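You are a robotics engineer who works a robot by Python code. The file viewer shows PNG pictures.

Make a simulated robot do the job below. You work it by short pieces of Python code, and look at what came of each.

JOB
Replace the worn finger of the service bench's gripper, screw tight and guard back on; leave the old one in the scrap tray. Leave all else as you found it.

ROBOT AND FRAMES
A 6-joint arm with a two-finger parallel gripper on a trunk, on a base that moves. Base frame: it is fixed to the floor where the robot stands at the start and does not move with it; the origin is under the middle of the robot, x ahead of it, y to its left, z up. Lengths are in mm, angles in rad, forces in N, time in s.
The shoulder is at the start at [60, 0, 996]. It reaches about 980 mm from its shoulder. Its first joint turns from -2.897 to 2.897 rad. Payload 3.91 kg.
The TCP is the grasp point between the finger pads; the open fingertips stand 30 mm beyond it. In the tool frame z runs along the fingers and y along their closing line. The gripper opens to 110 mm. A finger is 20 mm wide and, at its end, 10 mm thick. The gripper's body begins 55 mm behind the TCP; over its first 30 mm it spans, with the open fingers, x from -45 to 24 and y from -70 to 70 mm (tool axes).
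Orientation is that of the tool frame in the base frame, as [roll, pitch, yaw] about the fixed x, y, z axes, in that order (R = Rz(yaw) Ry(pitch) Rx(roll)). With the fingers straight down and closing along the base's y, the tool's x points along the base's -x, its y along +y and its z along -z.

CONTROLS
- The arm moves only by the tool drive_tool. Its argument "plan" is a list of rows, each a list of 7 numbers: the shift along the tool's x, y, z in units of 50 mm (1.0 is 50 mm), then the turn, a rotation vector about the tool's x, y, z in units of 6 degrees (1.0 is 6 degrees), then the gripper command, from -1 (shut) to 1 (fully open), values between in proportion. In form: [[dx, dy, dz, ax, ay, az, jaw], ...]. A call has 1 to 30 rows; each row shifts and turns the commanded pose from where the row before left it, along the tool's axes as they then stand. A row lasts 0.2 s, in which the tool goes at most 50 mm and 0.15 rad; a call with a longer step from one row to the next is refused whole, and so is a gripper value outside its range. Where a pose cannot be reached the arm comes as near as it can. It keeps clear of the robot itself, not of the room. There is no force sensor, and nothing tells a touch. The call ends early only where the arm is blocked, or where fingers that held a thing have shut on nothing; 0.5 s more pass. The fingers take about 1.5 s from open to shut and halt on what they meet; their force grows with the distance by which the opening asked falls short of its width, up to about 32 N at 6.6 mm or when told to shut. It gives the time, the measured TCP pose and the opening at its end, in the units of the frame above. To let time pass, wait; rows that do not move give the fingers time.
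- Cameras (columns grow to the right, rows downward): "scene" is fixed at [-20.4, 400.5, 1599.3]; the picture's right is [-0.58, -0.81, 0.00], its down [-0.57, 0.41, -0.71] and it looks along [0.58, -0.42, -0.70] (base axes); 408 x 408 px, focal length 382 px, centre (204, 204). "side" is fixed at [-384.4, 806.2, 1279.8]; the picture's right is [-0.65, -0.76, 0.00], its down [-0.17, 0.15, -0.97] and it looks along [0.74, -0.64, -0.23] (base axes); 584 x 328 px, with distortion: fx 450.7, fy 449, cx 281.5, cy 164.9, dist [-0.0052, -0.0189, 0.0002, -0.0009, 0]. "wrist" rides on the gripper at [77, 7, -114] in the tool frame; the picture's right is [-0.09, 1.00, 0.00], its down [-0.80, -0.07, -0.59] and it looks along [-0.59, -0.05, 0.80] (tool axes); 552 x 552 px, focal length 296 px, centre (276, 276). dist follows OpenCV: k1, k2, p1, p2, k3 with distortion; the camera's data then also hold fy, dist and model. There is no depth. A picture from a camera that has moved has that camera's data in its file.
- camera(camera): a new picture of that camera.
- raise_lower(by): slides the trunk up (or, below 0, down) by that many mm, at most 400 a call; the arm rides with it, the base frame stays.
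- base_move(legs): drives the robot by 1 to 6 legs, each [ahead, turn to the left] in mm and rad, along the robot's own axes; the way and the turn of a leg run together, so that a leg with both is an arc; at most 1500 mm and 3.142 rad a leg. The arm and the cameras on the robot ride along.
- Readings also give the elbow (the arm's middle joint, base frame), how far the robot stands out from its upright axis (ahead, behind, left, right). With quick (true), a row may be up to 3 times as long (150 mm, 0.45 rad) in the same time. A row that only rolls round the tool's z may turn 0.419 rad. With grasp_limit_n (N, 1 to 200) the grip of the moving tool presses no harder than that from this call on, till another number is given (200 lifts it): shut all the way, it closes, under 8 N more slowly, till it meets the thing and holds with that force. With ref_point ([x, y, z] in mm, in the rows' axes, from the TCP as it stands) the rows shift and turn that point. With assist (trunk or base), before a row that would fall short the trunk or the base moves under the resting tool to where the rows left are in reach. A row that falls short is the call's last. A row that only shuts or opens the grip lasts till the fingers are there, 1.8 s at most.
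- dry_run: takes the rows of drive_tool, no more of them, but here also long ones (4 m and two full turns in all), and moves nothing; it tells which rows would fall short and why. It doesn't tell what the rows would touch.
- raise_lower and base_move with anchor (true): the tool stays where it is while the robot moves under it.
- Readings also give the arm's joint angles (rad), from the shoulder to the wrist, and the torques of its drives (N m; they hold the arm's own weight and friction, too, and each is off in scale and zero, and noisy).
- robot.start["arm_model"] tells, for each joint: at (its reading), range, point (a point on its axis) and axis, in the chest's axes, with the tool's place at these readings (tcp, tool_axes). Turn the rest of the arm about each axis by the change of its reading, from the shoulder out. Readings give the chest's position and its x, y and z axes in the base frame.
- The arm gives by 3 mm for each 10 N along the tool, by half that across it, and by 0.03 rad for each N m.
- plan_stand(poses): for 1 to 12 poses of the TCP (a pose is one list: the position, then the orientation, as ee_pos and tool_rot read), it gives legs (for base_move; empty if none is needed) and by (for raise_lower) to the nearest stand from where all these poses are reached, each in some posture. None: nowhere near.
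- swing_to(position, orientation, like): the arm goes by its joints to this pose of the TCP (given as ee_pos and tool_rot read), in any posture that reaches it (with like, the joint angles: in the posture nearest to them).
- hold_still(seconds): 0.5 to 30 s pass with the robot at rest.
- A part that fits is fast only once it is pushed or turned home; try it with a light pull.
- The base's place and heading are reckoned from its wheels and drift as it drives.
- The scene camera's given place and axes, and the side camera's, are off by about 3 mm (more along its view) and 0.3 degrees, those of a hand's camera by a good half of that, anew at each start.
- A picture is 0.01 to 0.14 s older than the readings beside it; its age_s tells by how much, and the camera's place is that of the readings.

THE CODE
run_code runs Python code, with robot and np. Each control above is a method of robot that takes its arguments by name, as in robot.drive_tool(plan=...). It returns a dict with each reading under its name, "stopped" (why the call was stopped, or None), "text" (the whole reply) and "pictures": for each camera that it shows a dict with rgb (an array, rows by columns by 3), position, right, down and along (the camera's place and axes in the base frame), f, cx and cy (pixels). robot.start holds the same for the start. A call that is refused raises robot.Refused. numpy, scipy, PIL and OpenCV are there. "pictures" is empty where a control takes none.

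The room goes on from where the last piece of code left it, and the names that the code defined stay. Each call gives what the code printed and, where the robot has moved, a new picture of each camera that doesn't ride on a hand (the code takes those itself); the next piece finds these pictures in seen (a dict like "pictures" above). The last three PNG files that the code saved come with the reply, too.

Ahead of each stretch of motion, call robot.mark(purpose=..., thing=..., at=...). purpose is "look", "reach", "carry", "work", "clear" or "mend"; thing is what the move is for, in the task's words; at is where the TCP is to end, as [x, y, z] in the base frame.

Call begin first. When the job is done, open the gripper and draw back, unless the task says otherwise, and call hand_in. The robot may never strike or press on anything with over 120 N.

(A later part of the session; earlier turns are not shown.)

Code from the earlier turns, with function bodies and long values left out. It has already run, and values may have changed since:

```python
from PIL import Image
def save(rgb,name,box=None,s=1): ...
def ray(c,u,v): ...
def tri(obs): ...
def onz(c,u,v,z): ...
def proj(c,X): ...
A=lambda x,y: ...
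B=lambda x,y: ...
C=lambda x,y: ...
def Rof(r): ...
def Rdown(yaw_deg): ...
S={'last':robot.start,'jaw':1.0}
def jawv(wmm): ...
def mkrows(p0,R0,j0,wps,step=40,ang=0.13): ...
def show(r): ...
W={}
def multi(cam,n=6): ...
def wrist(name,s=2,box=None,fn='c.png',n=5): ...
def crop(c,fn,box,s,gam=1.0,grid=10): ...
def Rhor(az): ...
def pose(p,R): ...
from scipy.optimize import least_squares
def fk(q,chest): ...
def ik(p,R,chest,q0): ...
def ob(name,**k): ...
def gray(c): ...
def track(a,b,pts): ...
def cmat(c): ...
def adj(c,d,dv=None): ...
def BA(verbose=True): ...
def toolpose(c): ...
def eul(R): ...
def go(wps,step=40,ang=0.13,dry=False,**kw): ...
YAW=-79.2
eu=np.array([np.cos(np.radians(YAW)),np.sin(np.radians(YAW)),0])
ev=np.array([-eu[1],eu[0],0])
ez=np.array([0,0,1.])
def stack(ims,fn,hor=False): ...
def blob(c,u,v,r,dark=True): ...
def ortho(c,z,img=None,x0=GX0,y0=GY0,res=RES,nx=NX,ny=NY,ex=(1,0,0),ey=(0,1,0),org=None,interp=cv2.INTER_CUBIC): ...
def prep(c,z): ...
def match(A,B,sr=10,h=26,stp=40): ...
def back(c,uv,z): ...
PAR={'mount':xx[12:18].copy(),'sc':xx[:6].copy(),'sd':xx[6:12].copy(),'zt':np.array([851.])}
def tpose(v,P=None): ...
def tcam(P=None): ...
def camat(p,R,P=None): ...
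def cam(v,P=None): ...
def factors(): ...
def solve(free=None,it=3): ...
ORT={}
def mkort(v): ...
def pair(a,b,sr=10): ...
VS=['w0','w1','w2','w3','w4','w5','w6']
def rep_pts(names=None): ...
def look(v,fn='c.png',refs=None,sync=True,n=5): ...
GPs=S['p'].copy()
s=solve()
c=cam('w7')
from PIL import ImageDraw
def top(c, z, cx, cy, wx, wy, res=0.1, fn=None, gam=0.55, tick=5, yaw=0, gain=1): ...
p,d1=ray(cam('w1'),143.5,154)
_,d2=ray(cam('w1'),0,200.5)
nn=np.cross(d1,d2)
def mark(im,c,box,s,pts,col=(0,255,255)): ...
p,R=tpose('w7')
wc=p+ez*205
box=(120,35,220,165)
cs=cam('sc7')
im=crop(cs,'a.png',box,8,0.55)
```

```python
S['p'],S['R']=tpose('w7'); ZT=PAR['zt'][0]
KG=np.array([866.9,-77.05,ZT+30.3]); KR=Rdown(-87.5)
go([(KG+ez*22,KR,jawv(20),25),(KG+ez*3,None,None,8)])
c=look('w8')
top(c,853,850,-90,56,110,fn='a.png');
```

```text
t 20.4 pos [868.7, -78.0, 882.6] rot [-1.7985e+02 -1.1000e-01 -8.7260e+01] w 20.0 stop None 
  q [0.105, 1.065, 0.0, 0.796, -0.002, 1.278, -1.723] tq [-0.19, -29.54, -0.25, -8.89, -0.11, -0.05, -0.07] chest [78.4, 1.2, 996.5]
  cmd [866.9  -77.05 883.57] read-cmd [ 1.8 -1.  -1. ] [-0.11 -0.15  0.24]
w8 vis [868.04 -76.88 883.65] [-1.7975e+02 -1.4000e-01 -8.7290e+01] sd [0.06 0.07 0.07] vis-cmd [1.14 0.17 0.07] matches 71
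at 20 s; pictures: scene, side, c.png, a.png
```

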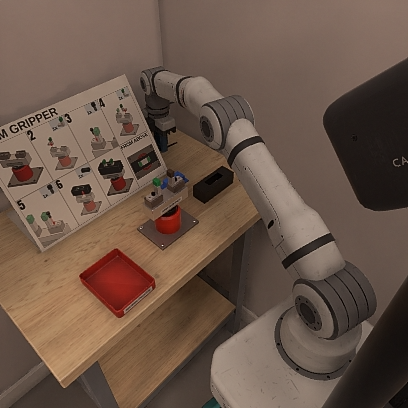

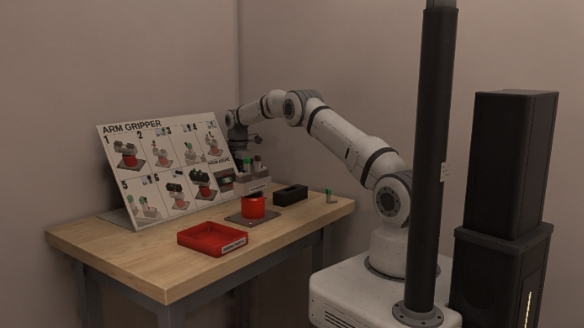

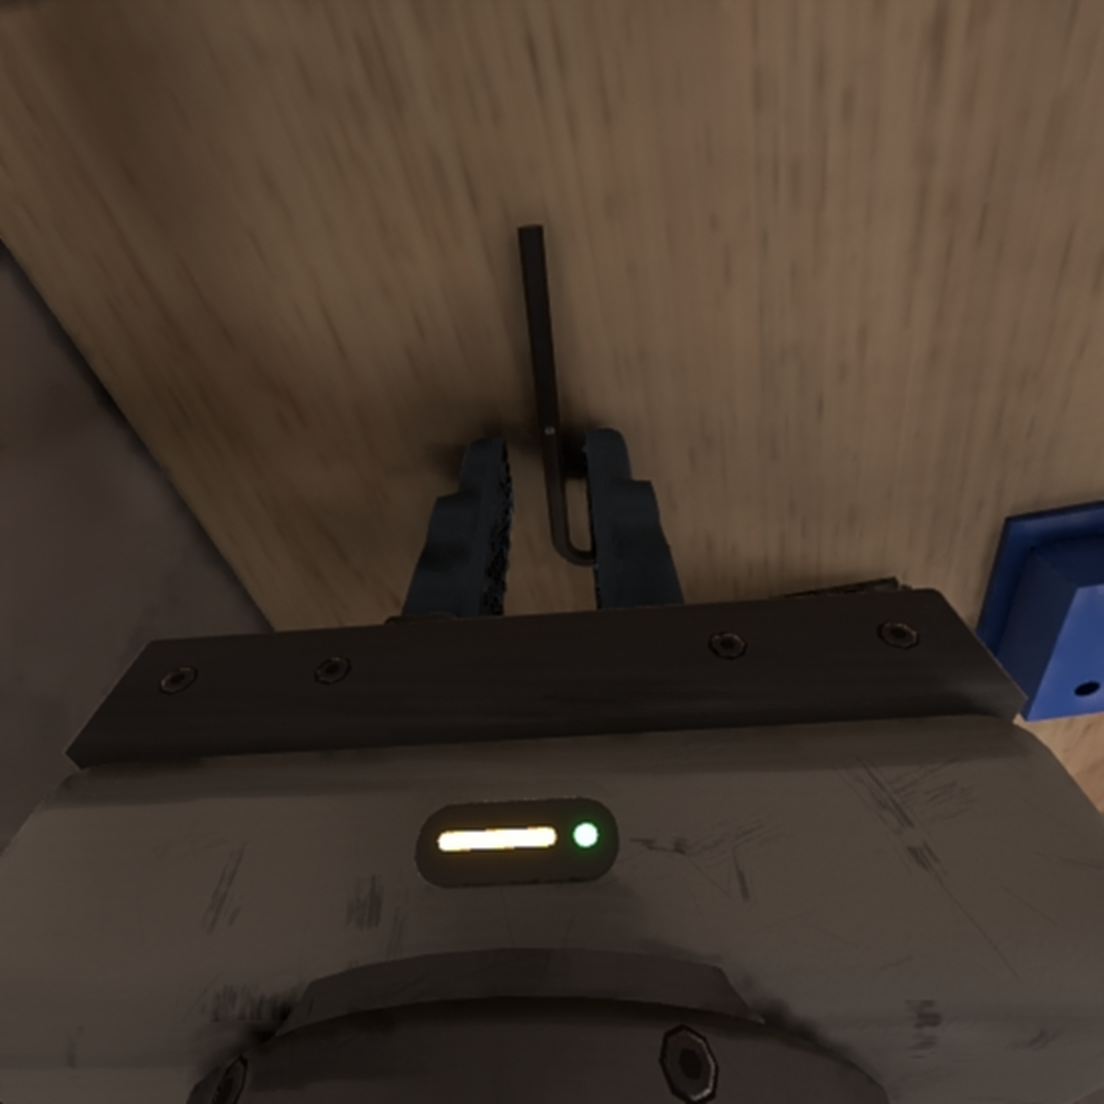

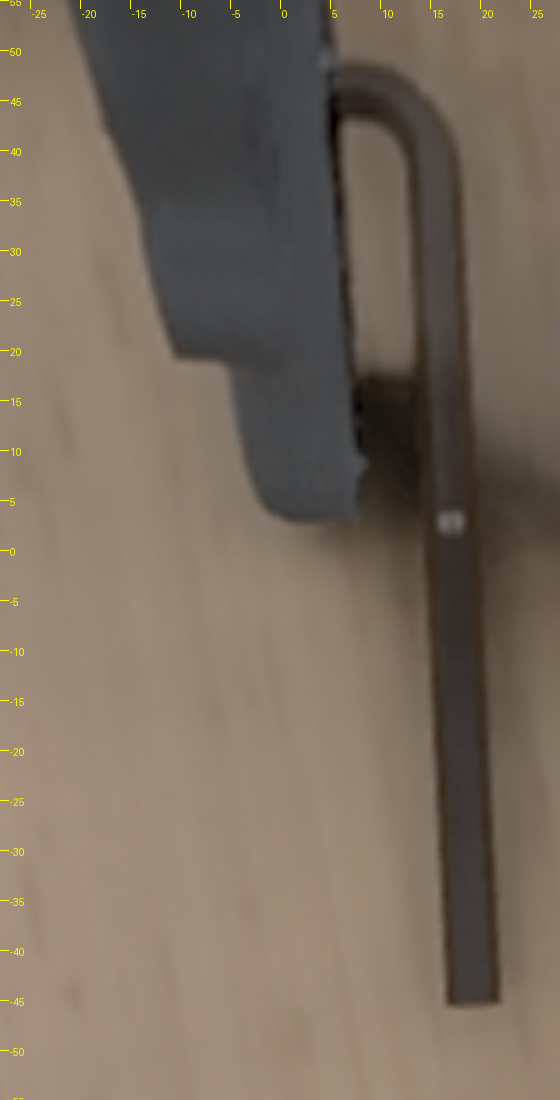

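```python
kx=KR[:,0];ky=KR[:,1]
for v in ('w8','w7'):
  for (a,b) in ((25,55),(-15,5)):
    o=ortho(cam(v),0,res=0.25,nx=41,ny=int((b-a)*4),ex=ky,ey=kx,org=np.array([866.9,-77.05,852.8])+kx*a-ky*5)
    print(v,a,o.mean((0,2)).round(0).astype(int))
crop(c,'a.png',(245,105,305,290),6,0.45);
top(c,854,866,-87,14,14,res=0.02,fn='b.png',gain=2.0,yaw=2.5);
```

```text
w8 25 [48 47 46 45 45 45 45 44 41 33 23 15 12 13 15 17 17 17 17 17 17 17 17 17
 17 17 16 16 14 13 16 26 41 55 62 62 61 61 61 61 62]
w8 -15 [44 44 44 43 43 43 43 43 42 38 31 23 18 15 15 16 17 18 18 18 19 20 20 21
 22 22 20 18 14 12 12 13 16 20 23 25 26 27 27 27 27]
w7 25 [53 53 52 52 52 52 52 51 47 40 32 24 19 17 16 17 18 18 19 19 19 19 19 19
 18 17 14 12 12 14 19 28 38 48 54 57 58 57 57 57 58]
w7 -15 [59 59 59 60 60 60 60 60 57 52 45 37 30 25 24 24 24 25 26 26 26 27 27 27
 27 27 24 21 19 19 22 27 36 46 55 61 65 66 66 66 67]
at 20 s; pictures: a.png, b.png
```

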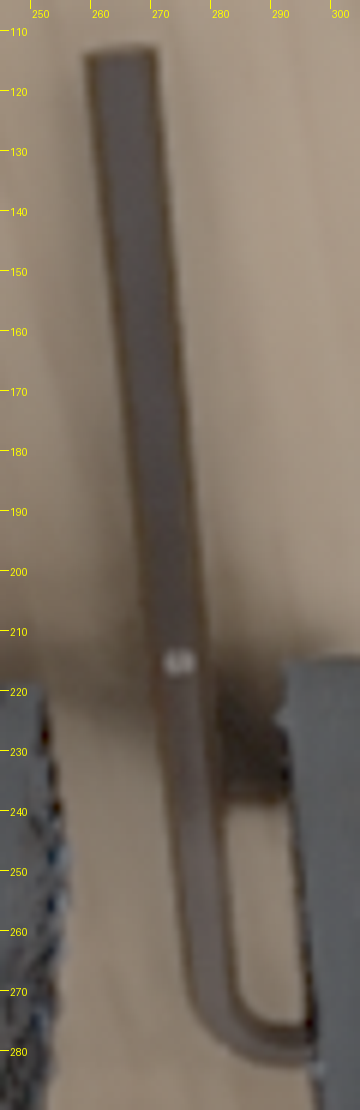

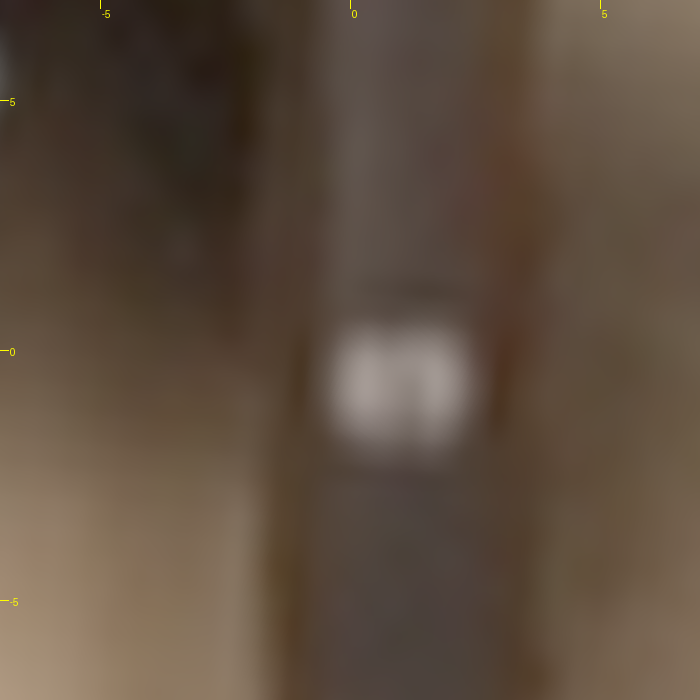

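```python
KG=np.array([866.8,-77.05,ZT+30.1])
go([(KG,KR,None,1.5),(KG,None),(KG,None,-1)])
c=look('w9',sync=False)
crop(c,'a.png',(225,100,325,300),5,0.45);
```

```text
t 21.9 pos [866.1, -77.4, 879.7] rot [-1.7985e+02 -1.1000e-01 -8.7830e+01] w 4.7 stop None 
  q [0.106, 1.059, 0.0, 0.812, -0.002, 1.265, -1.716] tq [-0.64, -28.24, -0.15, -8.97, -0.04, -0.13, -0.07] chest [78.3, 1.2, 996.5]
  cmd [866.8  -77.05 880.37] read-cmd [-0.7 -0.4 -0.7] [-0.11 -0.15 -0.33]
w9 vis [866.05 -77.1  881.53] [-1.7977e+02 -1.5000e-01 -8.7790e+01] sd [0.04 0.05 0.05] vis-cmd [-0.75 -0.05  1.16] matches 101
at 22 s; pictures: scene, side, c.png, a.png
```

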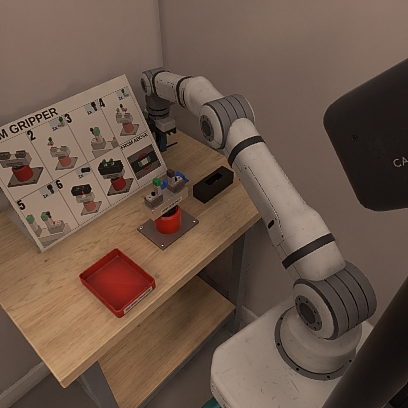

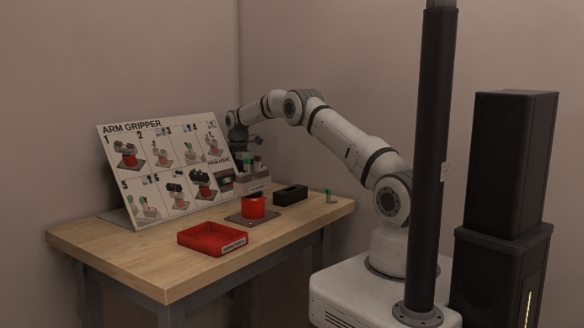

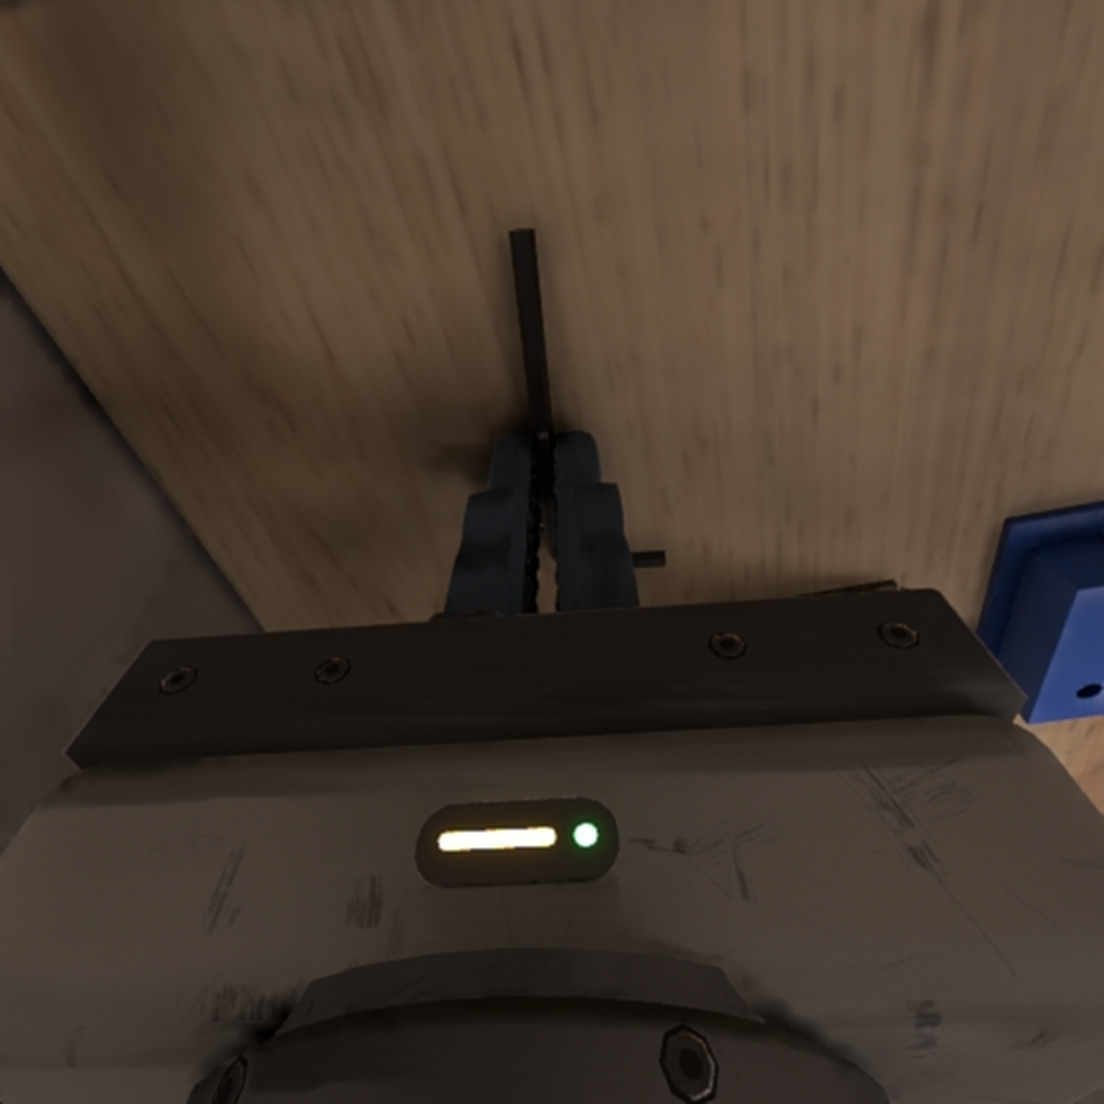

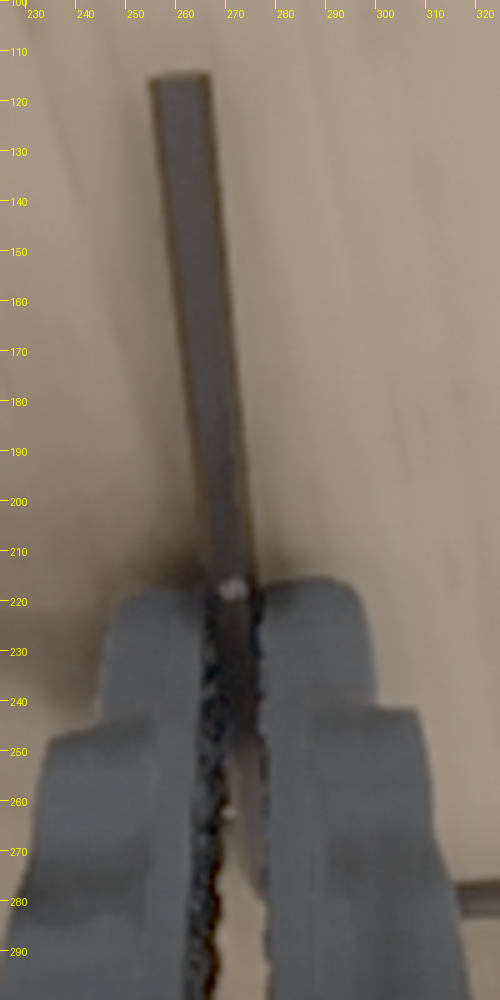

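```python
robot.mark(purpose='carry',thing='hex key',at=[567,20,1040])
go([(KG+ez*12,None,None,6),([855,-84,930],None,None,25),([770,-85,1010],Rdown(-84)),([690,-45,1055],Rdown(-81)),([632,18,1063],Rdown(YAW))],step=35)
c=look('w10')
crop(c,'a.png',(240,100,380,300),5,0.55);
```

```text
t 25.2 pos [633.5, 19.4, 1062.3] rot [-180.02    0.29  -79.41] w 4.7 stop None 
  q [-0.038, 0.257, 0.0, 1.705, 0.005, 1.176, -1.721] tq [-0.04, -15.63, -0.23, -9.47, -0.03, 0.08, -0.09] chest [78.4, 1.1, 996.5]
  cmd [ 632.   18. 1063.] read-cmd [ 1.5  1.4 -0.7] [ 0.28  0.08 -0.21]
w10 vis [ 633.09   19.8  1062.9 ] [-1.7986e+02  9.0000e-02 -7.9370e+01] sd [0.11 0.13 0.06] vis-cmd [ 1.09  1.8  -0.1 ] matches 172
at 25 s; pictures: scene, side, c.png, a.png
```

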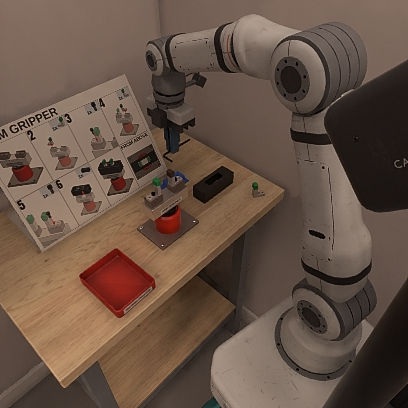

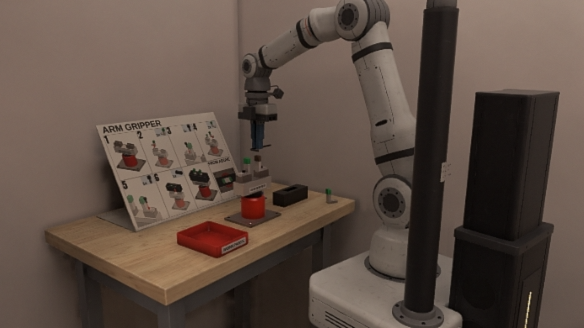

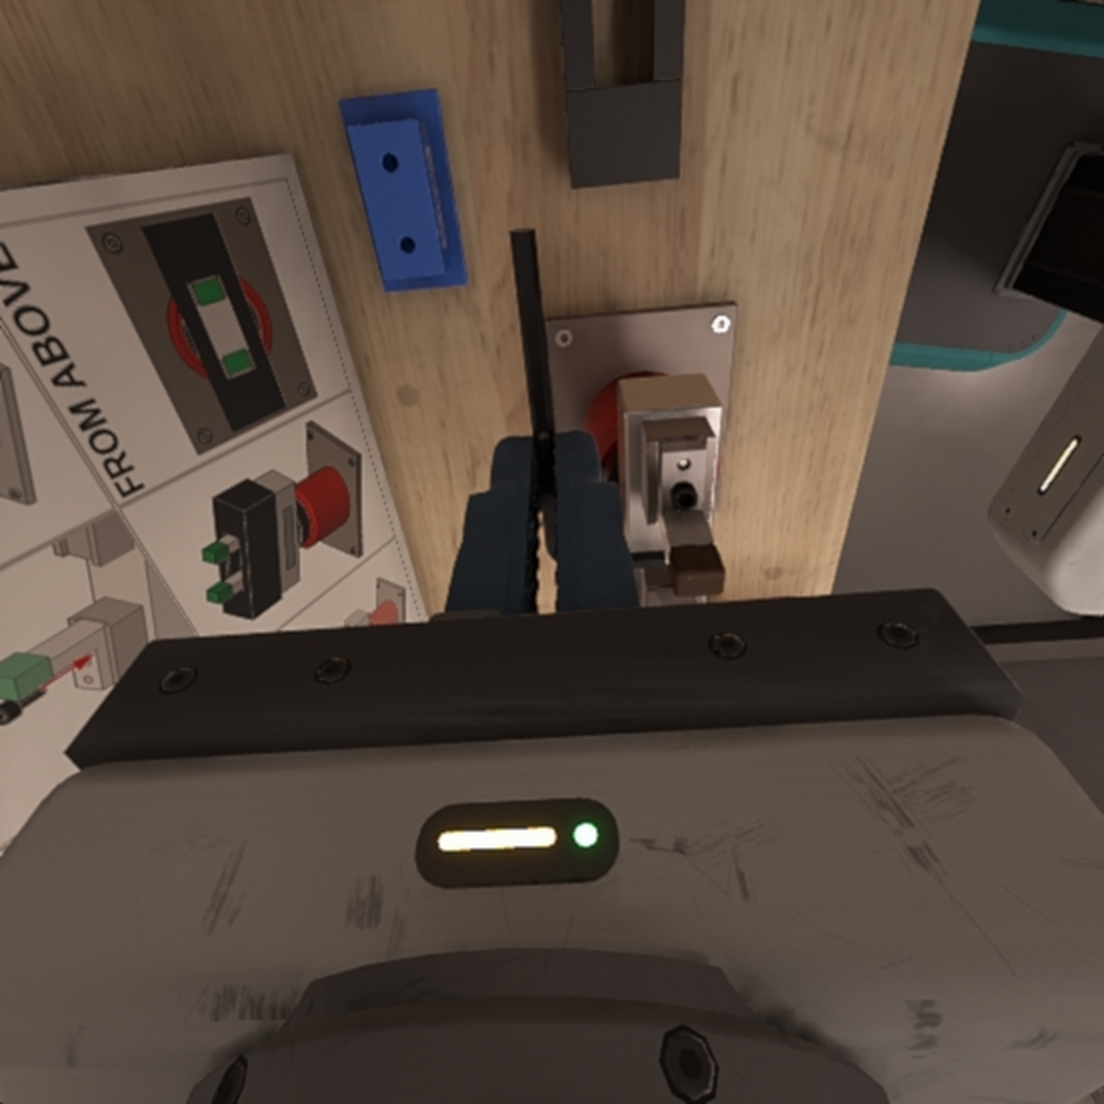

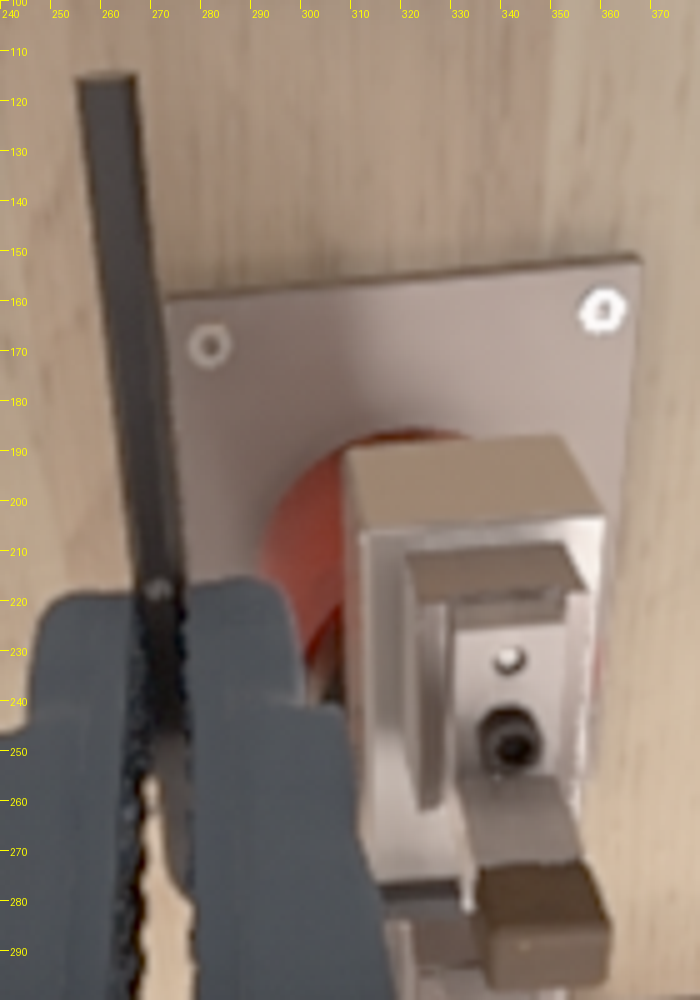

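```python
stack([stack([top(cam(v),z,577.5,64,30,30,res=0.1,yaw=10.8) for v in ('w3','w4','w5','w10')],'a.png',True) for z in (1021,1024,1027)],'a.png')
print(tri([(cam('w10'),341.8,232),(cam('sc7'),179,177.7)]))
top(cam('w10'),986,580,46,40,50,res=0.05,yaw=10.8,fn='b.png');
```

```text
(array([582.7,  37.3, 989.3]), [0.4, 0.4])
at 25 s; pictures: a.png, b.png
```

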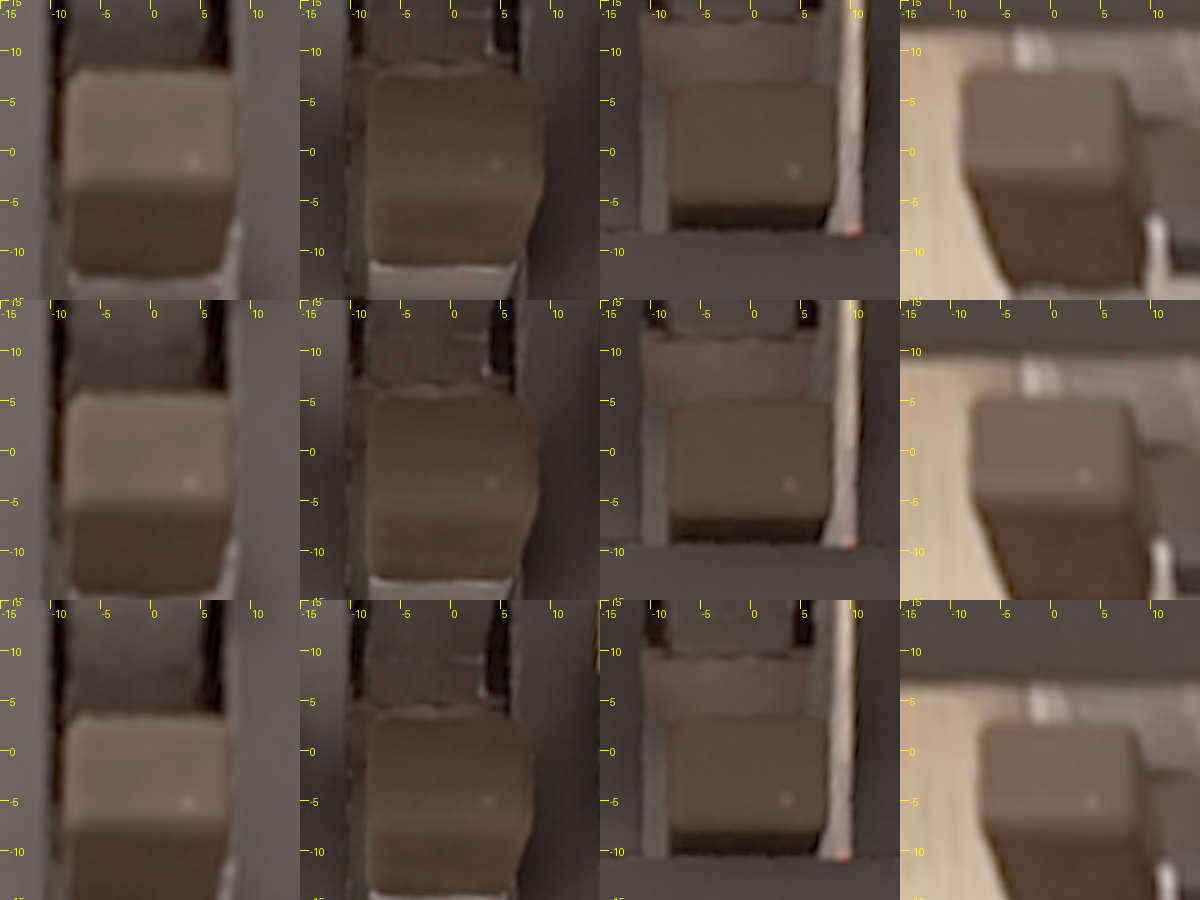

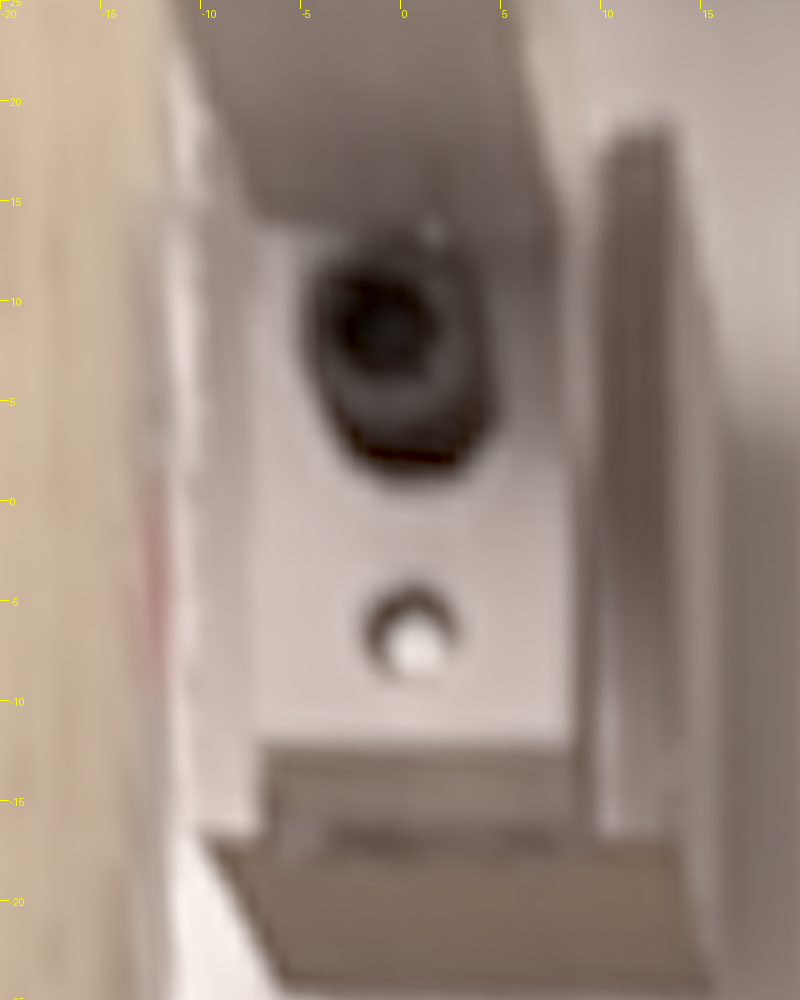

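```python
SC=np.array([579.5,52.5,988.])
T=SC-eu*68+ev*8; T[2]=1063.5
robot.mark(purpose='look',thing='screw',at=list(T))
go([(T,Rdown(YAW))],step=30)
c=look('w11',n=12)
stack([stack([top(cam(v),z,580,48,30,36,res=0.06,yaw=10.8,gam=0.45) for v in ('w11','w10')],'a.png',True) for z in (982,988)],'a.png');
```

```text
t 26.4 pos [573.5, 119.8, 1062.3] rot [-180.02    0.29  -79.41] w 4.7 stop None 
  q [-0.265, 0.154, 0.0, 1.843, 0.005, 1.141, -1.494] tq [-0.06, -13.22, -0.18, -9.26, -0.06, 0.08, -0.06] chest [78.4, 1.1, 996.5]
  cmd [ 574.62  120.79 1063.5 ] read-cmd [-1.1 -1.  -1.2] [ 0.28  0.08 -0.21]
w11 vis [ 573.77  118.98 1062.59] [-1.799e+02  1.700e-01 -7.935e+01] sd [0.15 0.13 0.03] vis-cmd [-0.84 -1.81 -0.91] matches 162
at 26 s; pictures: scene, side, c.png, a.png
```

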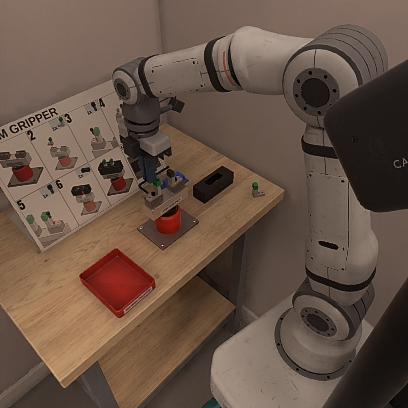

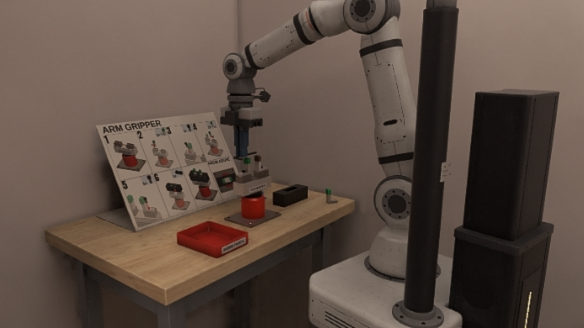

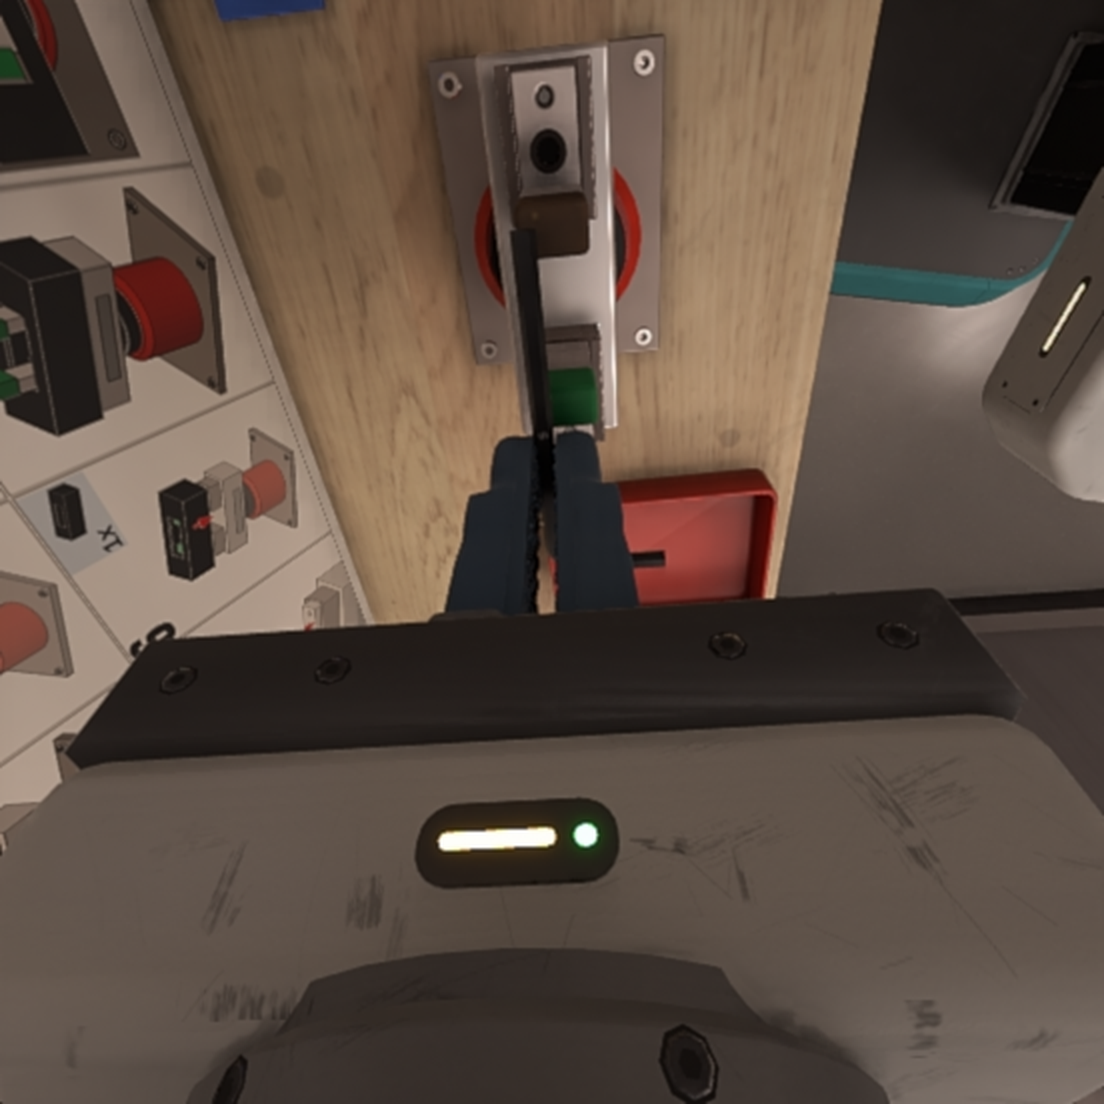

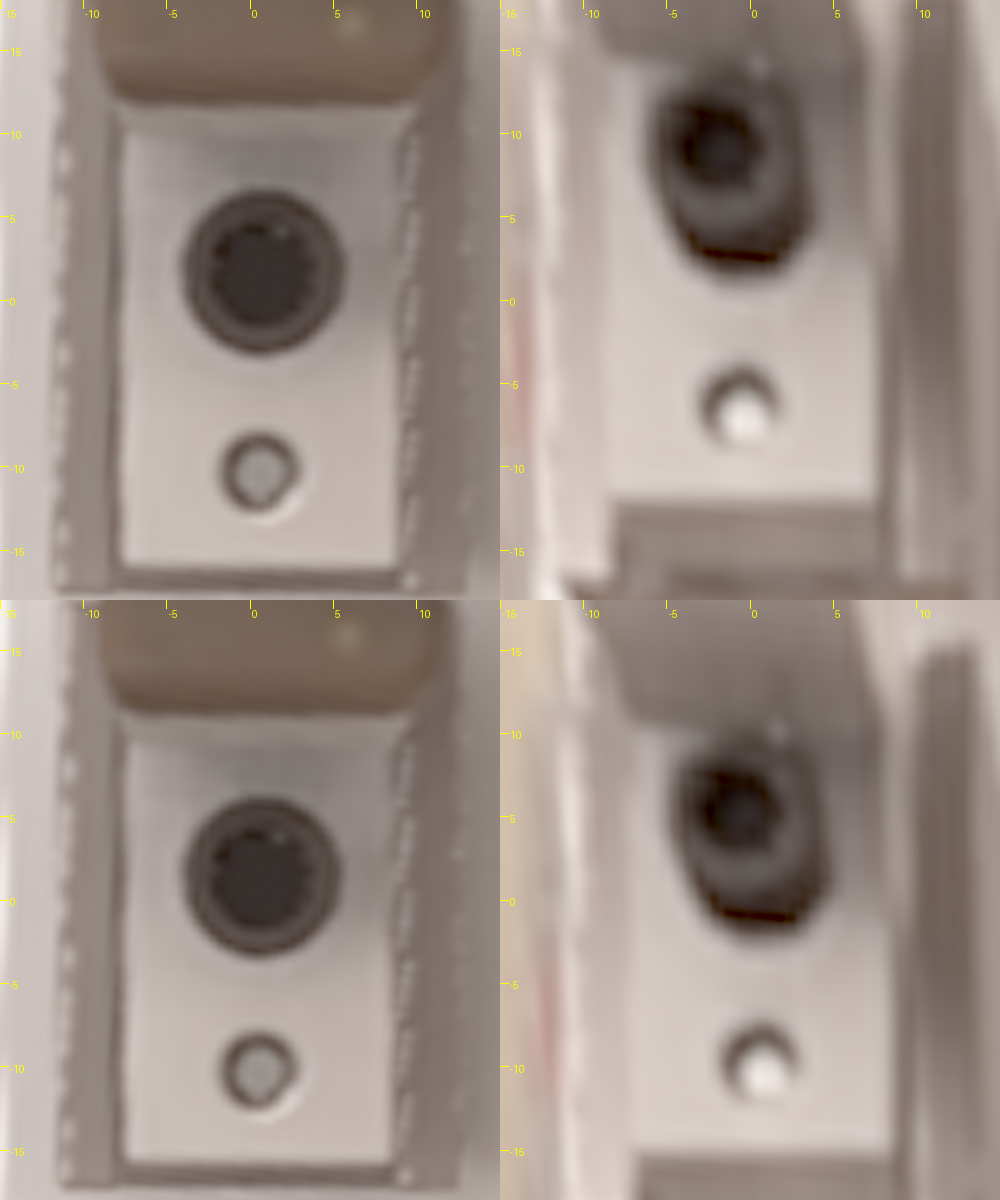

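```python
W['w11']['rgb']=multi('wrist',60)['rgb']
c=cam('w11')
ob('sNR',w11=(322.3,31.0),w10=(360.5,162));ob('sFR',w11=(224.6,42.4),w10=(281.9,169.1));ob('sNL',w11=(321.6,168.4));ob('sFL',w11=(244.4,174.9))
ob('h1',w10=blob(W['w10'],195,81,8));ob('h2',w10=blob(W['w10'],203.5,122.5,8))
def at(c,z,cx,cy,yaw,x,y):
    ex=np.array([np.cos(np.radians(yaw)),np.sin(np.radians(yaw)),0]); ey=np.array([-ex[1],ex[0],0])
    return tuple(proj(c,np.array([cx,cy,z])+x*ex+y*ey))
c10=cam('w10')
ob('pin',w11=at(c,988,580,48,10.8,259*.06-15,18-470*.06),w10=at(c10,988,580,48,10.8,259*.06-15,18-462*.06))
ob('fA',w11=at(c,988,580,48,10.8,123*.06-15,18-563*.06),w10=at(c10,988,580,48,10.8,135*.06-15,18-554*.06))
ob('fB',w11=at(c,988,580,48,10.8,393*.06-15,18-563*.06),w10=at(c10,988,580,48,10.8,390*.06-15,18-553*.06))
ob('spot',w11=at(c,988,580,48,10.8,348*.06-15,18-36*.06),w3=at(cam('w3'),1024,577.5,64,10.8,4.1,-3.3),w4=at(cam('w4'),1024,577.5,64,10.8,4.2,-3.2),w5=at(cam('w5'),1024,577.5,64,10.8,4.0,-3.5),w10=at(c10,1024,577.5,64,10.8,3.4,-2.6))
s=solve(); print(PAR['zt'],s['zt'],PAR['mount'][:3].round(2),np.degrees(PAR['mount'][3:]).round(2)); rep_pts(['sNR','sFR','sNL','sFL','h1','h2','pin','fA','fB','spot'])
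def sock(c,z,cx,cy,w=14,lo=None,hi=None,res=0.02):
    n=int(w/res); a=ortho(c,z,res=res,nx=n,ny=n,ex=(1,0,0),ey=(0,-1,0),org=(cx-w/2,cy+w/2,z)).mean(2)
    yy,xx_=np.mgrid[:n,:n]; r=np.hypot(xx_-n/2,yy-n/2)*res
    lo=np.percentile(a[r<4],1) if lo is None else lo; hi=np.percentile(a[r<4],99)*1.2 if hi is None else hi
    im=Image.fromarray(((a-lo)/(hi-lo)*255).clip(0,255).astype(np.uint8)).convert('RGB'); d=ImageDraw.Draw(im); d.ellipse([n/2-2,n/2-2,n/2+2,n/2+2],fill=(255,0,0)); d.ellipse([n/2-5/res,n/2-5/res,n/2+5/res,n/2+5/res],outline=(255,0,0)); return im
stack([sock(cam('w11'),994.5,580.3,49.5),sock(cam('w10'),994.5,580.3,49.5)],'a.png',True)
crop(c,'b.png',(205,10,345,230),5,0.6);
print(S['last']['time_s'],robot.camera(camera='wrist').keys())
```

```text
[850.21569766] [0.99697093] [ 1.02  0.5  -2.7 ] [-0.05  0.03  0.07]
sNL [523.6  131.17 860.5 ] {'sc': 0.3, 'sd': 0.3, 'w0': 0.1, 'w1': 0.1, 'w2': 0.2, 'w3': 0.1, 'w11': 0.2}
sNR [544.03  21.1  860.34] {'sc': 0.5, 'sd': 0.5, 'w1': 0.3, 'w2': 0.4, 'w3': 0.1, 'w4': 0.1, 'w5': 0.1, 'w11': 0.4, 'w10': 0.0}
sFL [604.36 145.6  860.69] {'sc': 0.1, 'sd': 0.2, 'w11': 0.0}
sFR [624.68  36.08 860.99] {'w3': 0.1, 'w1': 0.1, 'w2': 0.1, 'w4': 0.2, 'w5': 0.1, 'w11': 0.1, 'w10': 0.0}
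h1 [707.71 -34.58 874.06] {'w3': 0.2, 'w1': 0.1, 'w2': 0.2, 'w6': 0.2, 'w7': 0.1, 'w10': 0.2}
h2 [701.74  -3.15 874.19] {'w3': 0.2, 'w1': 0.1, 'w2': 0.1, 'w4': 0.1, 'w5': 0.0, 'w10': 0.2}
pin [582.65  37.98 988.82] {'w11': 0.0, 'w10': 0.0}
fA [575.87  31.04 988.61] {'w11': 0.5, 'w10': 0.8}
fB [591.52  33.99 989.1 ] {'w11': 0.1, 'w10': 0.1}
spot [ 582.41   59.69 1027.03] {'w11': 0.2, 'w3': 0.3, 'w4': 0.1, 'w5': 0.3, 'w10': 0.2}
26.4 dict_keys(['stopped', 'text', 'taken', 'pictures'])
at 26 s; pictures: a.png, b.png
```

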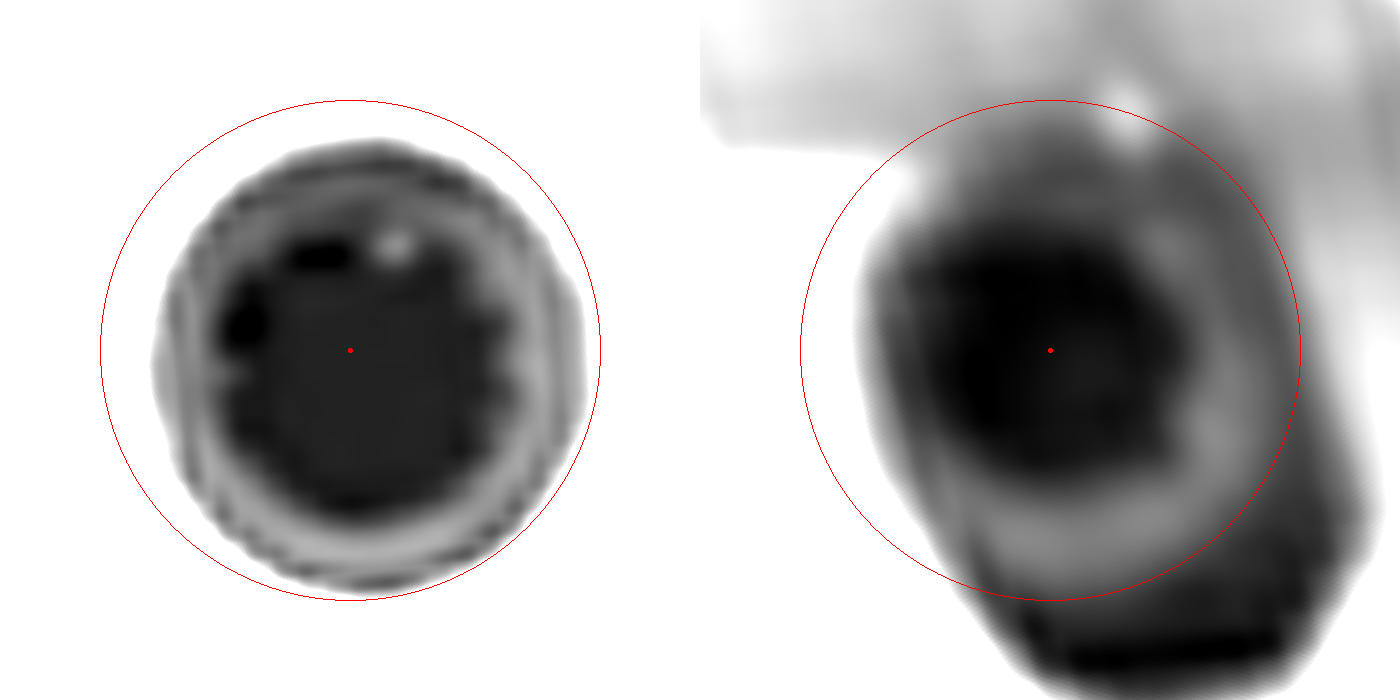

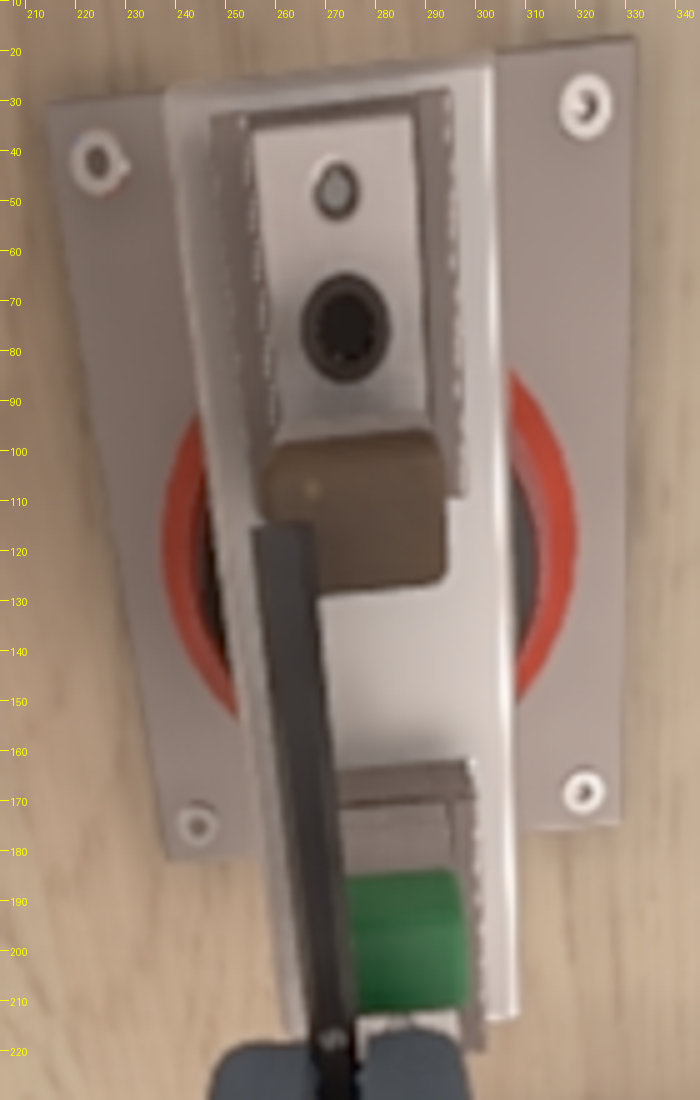

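```python
from scipy.ndimage import map_coordinates
def samp(c,Xs,ch=None):
    uv=proj(c,Xs.reshape(-1,3))-.5; g=np.asarray(c['rgb'],float); g=g.mean(2) if ch is None else g@np.array(ch)
    return map_coordinates(g,[uv[:,1],uv[:,0]],order=3).reshape(Xs.shape[:-1])
def polar(c,C0,rs,n=120):
    th=np.arange(n)*2*np.pi/n; return th,samp(c,np.array(C0)+np.stack([rs[:,None]*np.cos(th),rs[:,None]*np.sin(th),0*rs[:,None]*th],-1))
def circ(c,C0,r0,r1,sign=1,sel=None):
    C0=np.array(C0,float)
    for _ in range(3):
        rs=np.arange(r0,r1,.03); th,a=polar(c,C0,rs); g=sign*np.gradient(a,axis=0); re=rs[g.argmax(0)]
        m=np.ones(len(th),bool) if sel is None else np.cos(th-np.radians(sel[0]))>np.cos(np.radians(sel[1]))
        s=least_squares(lambda x:(x[0]*np.cos(th)+x[1]*np.sin(th)+x[2]-re)[m],[0,0,re.mean()],loss='soft_l1',f_scale=.1); C0[:2]+=s.x[:2]
    return C0.round(2),round(s.x[2],2)
def hexa(c,C0,rs=np.arange(2.2,4.1,.2)):
    th,a=polar(c,C0,rs)
    for r,row in zip(rs,a):
        row=np.minimum(row,np.percentile(row,93)); F=[(-row*np.exp(1j*k*th)).mean()*2 for k in range(2,13)]
        print('r%.1f mean %.1f amp6 %.2f corner at %.1f'%(r,row.mean(),abs(F[4]),np.degrees(np.angle(F[4]))/6),np.abs(F).round(1))
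c=cam('w11'); C0,r0=circ(c,[580.6,49.2,994],4,6); print(C0,r0, circ(c,[580.6,49.2,994.8],2,3.7)); hexa(c,[*C0[:2],994.8])
np.set_printoptions(linewidth=250)
print(np.asarray(c['rgb']).mean(2)[64:88,264:285].round(0).astype(int))
print(c['position'])
```

```text
[580.61  49.1  994.  ] 4.74 (array([580.59,  48.98, 994.8 ]), np.float64(3.06))
r2.2 mean 6.6 amp6 0.53 corner at -14.9 [0.4 0.2 0.2 0.4 0.5 0.6 0.4 0.1 0.  0.1 0.2]
r2.4 mean 6.7 amp6 0.63 corner at -14.8 [0.8 0.5 0.4 0.4 0.6 1.  0.6 0.2 0.2 0.1 0.4]
r2.6 mean 7.5 amp6 0.55 corner at -17.3 [1.1 0.8 0.5 0.4 0.5 1.3 0.7 0.2 0.5 0.3 0.5]
r2.8 mean 9.1 amp6 0.51 corner at -22.7 [1.1 1.  0.5 0.3 0.5 1.3 0.7 0.3 0.7 0.4 0.6]
r3.0 mean 11.4 amp6 0.53 corner at -27.9 [1.1 0.7 0.3 0.2 0.5 1.  0.4 0.2 0.6 0.3 0.4]
r3.2 mean 14.4 amp6 0.41 corner at 28.6 [1.4 0.1 0.4 0.3 0.4 0.6 0.2 0.2 0.4 0.3 0.2]
r3.4 mean 17.0 amp6 0.26 corner at 18.6 [1.5 0.4 0.3 0.2 0.3 0.3 0.2 0.4 0.2 0.3 0. ]
r3.6 mean 18.2 amp6 0.43 corner at 11.6 [1.1 0.8 0.1 0.  0.4 0.1 0.2 0.4 0.1 0.2 0.1]
r3.8 mean 17.6 amp6 0.44 corner at 10.4 [1.1 1.  0.3 0.3 0.4 0.2 0.1 0.2 0.  0.2 0.1]
r4.0 mean 16.5 amp6 0.40 corner at 8.7 [2.3 1.  0.6 0.5 0.4 0.3 0.2 0.1 0.1 0.1 0.1]
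[[101  99  97  97  98  99  99  88  69  59  58  64  80  99 107 110 111 111 113 115 116]
 [ 97  95  95  95  93  82  60  42  28  19  18  23  35  53  77 103 111 110 111 114 115]
 [ 91  90  94  89  69  43  21  16  18  19  19  18  18  18  37  72 101 112 112 113 115]
 [ 87  88  90  73  39  17  16  20  22  21  21  21  22  20  18  35  73 105 112 112 113]
 [ 85  86  79  47  19  17  19  19  17  15  13  15  18  21  20  19  40  81 108 112 111]
 [ 81  80  56  25  17  19  16  12   9   8   6   6  10  15  20  20  21  55  99 111 110]
 [ 78  70  38  18  20  18  12   8   7   6   6   6   7   9  16  20  19  35  80 111 112]
 [ 73  52  24  18  20  13   7   7   7   7   7   7   7   7  11  18  20  21  59 107 111]
 [ 68  39  19  20  18  12   7   7   7   7   7   7   7   6   8  13  21  18  46  94 108]
 [ 62  32  18  20  14  10   7   7   7   7   7   7   7   7   6   9  19  19  42  88 107]
 [ 60  30  19  21  13   8   7   7   7   7   7   7   7   7   6   8  17  19  36  79 105]
 [ 59  30  19  21  16   9   7   7   7   7   7   7   7   7   6   9  15  18  30  71 103]
 [ 57  29  18  20  14   8   7   7   7   7   7   7   7   6   7  12  16  19  29  69 103]
 [ 57  29  18  20  12   8   7   7   7   7   7   7   7   6   5   8  17  19  31  71 102]
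 [ 59  32  18  20  15  11   7   7   7   7   7   7   7   6   3   7  17  19  40  82 102]
 [ 60  40  21  19  18  13   8   6   7   7   7   7   7   6   4  10  18  18  47  90 100]
 [ 62  53  27  18  19  14   8   7  10   8   6   6   6   7   7  13  17  24  58  94  98]
 [ 65  63  36  18  17  16  11  11  18  11   4   3   5  10  12  15  17  35  70  94  95]
 [ 66  66  50  26  15  17  16  13  14  10   9   9  10  14  15  15  24  53  81  93  94]
 [ 67  67  61  42  21  13  13  14  13  11  11  12  13  15  14  18  42  70  84  92  94]
 [ 66  65  63  59  39  19  10  11  13  14  14  13  12  13  17  39  66  77  81  87  90]
 [ 67  64  64  64  56  40  26  15  11  11  12  12  16  25  41  61  74  76  77  82  86]
 [ 67  65  63  62  58  56  52  37  26  24  26  29  35  49  66  70  71  71  74  78  82]
 [ 67  64  63  60  56  57  59  54  51  49  51  54  54  57  65  67  69  70  74  78  82]]
[ 580.21004775   40.4121064  1178.30537136]
at 26 s; pictures: none, as the robot has not moved
```

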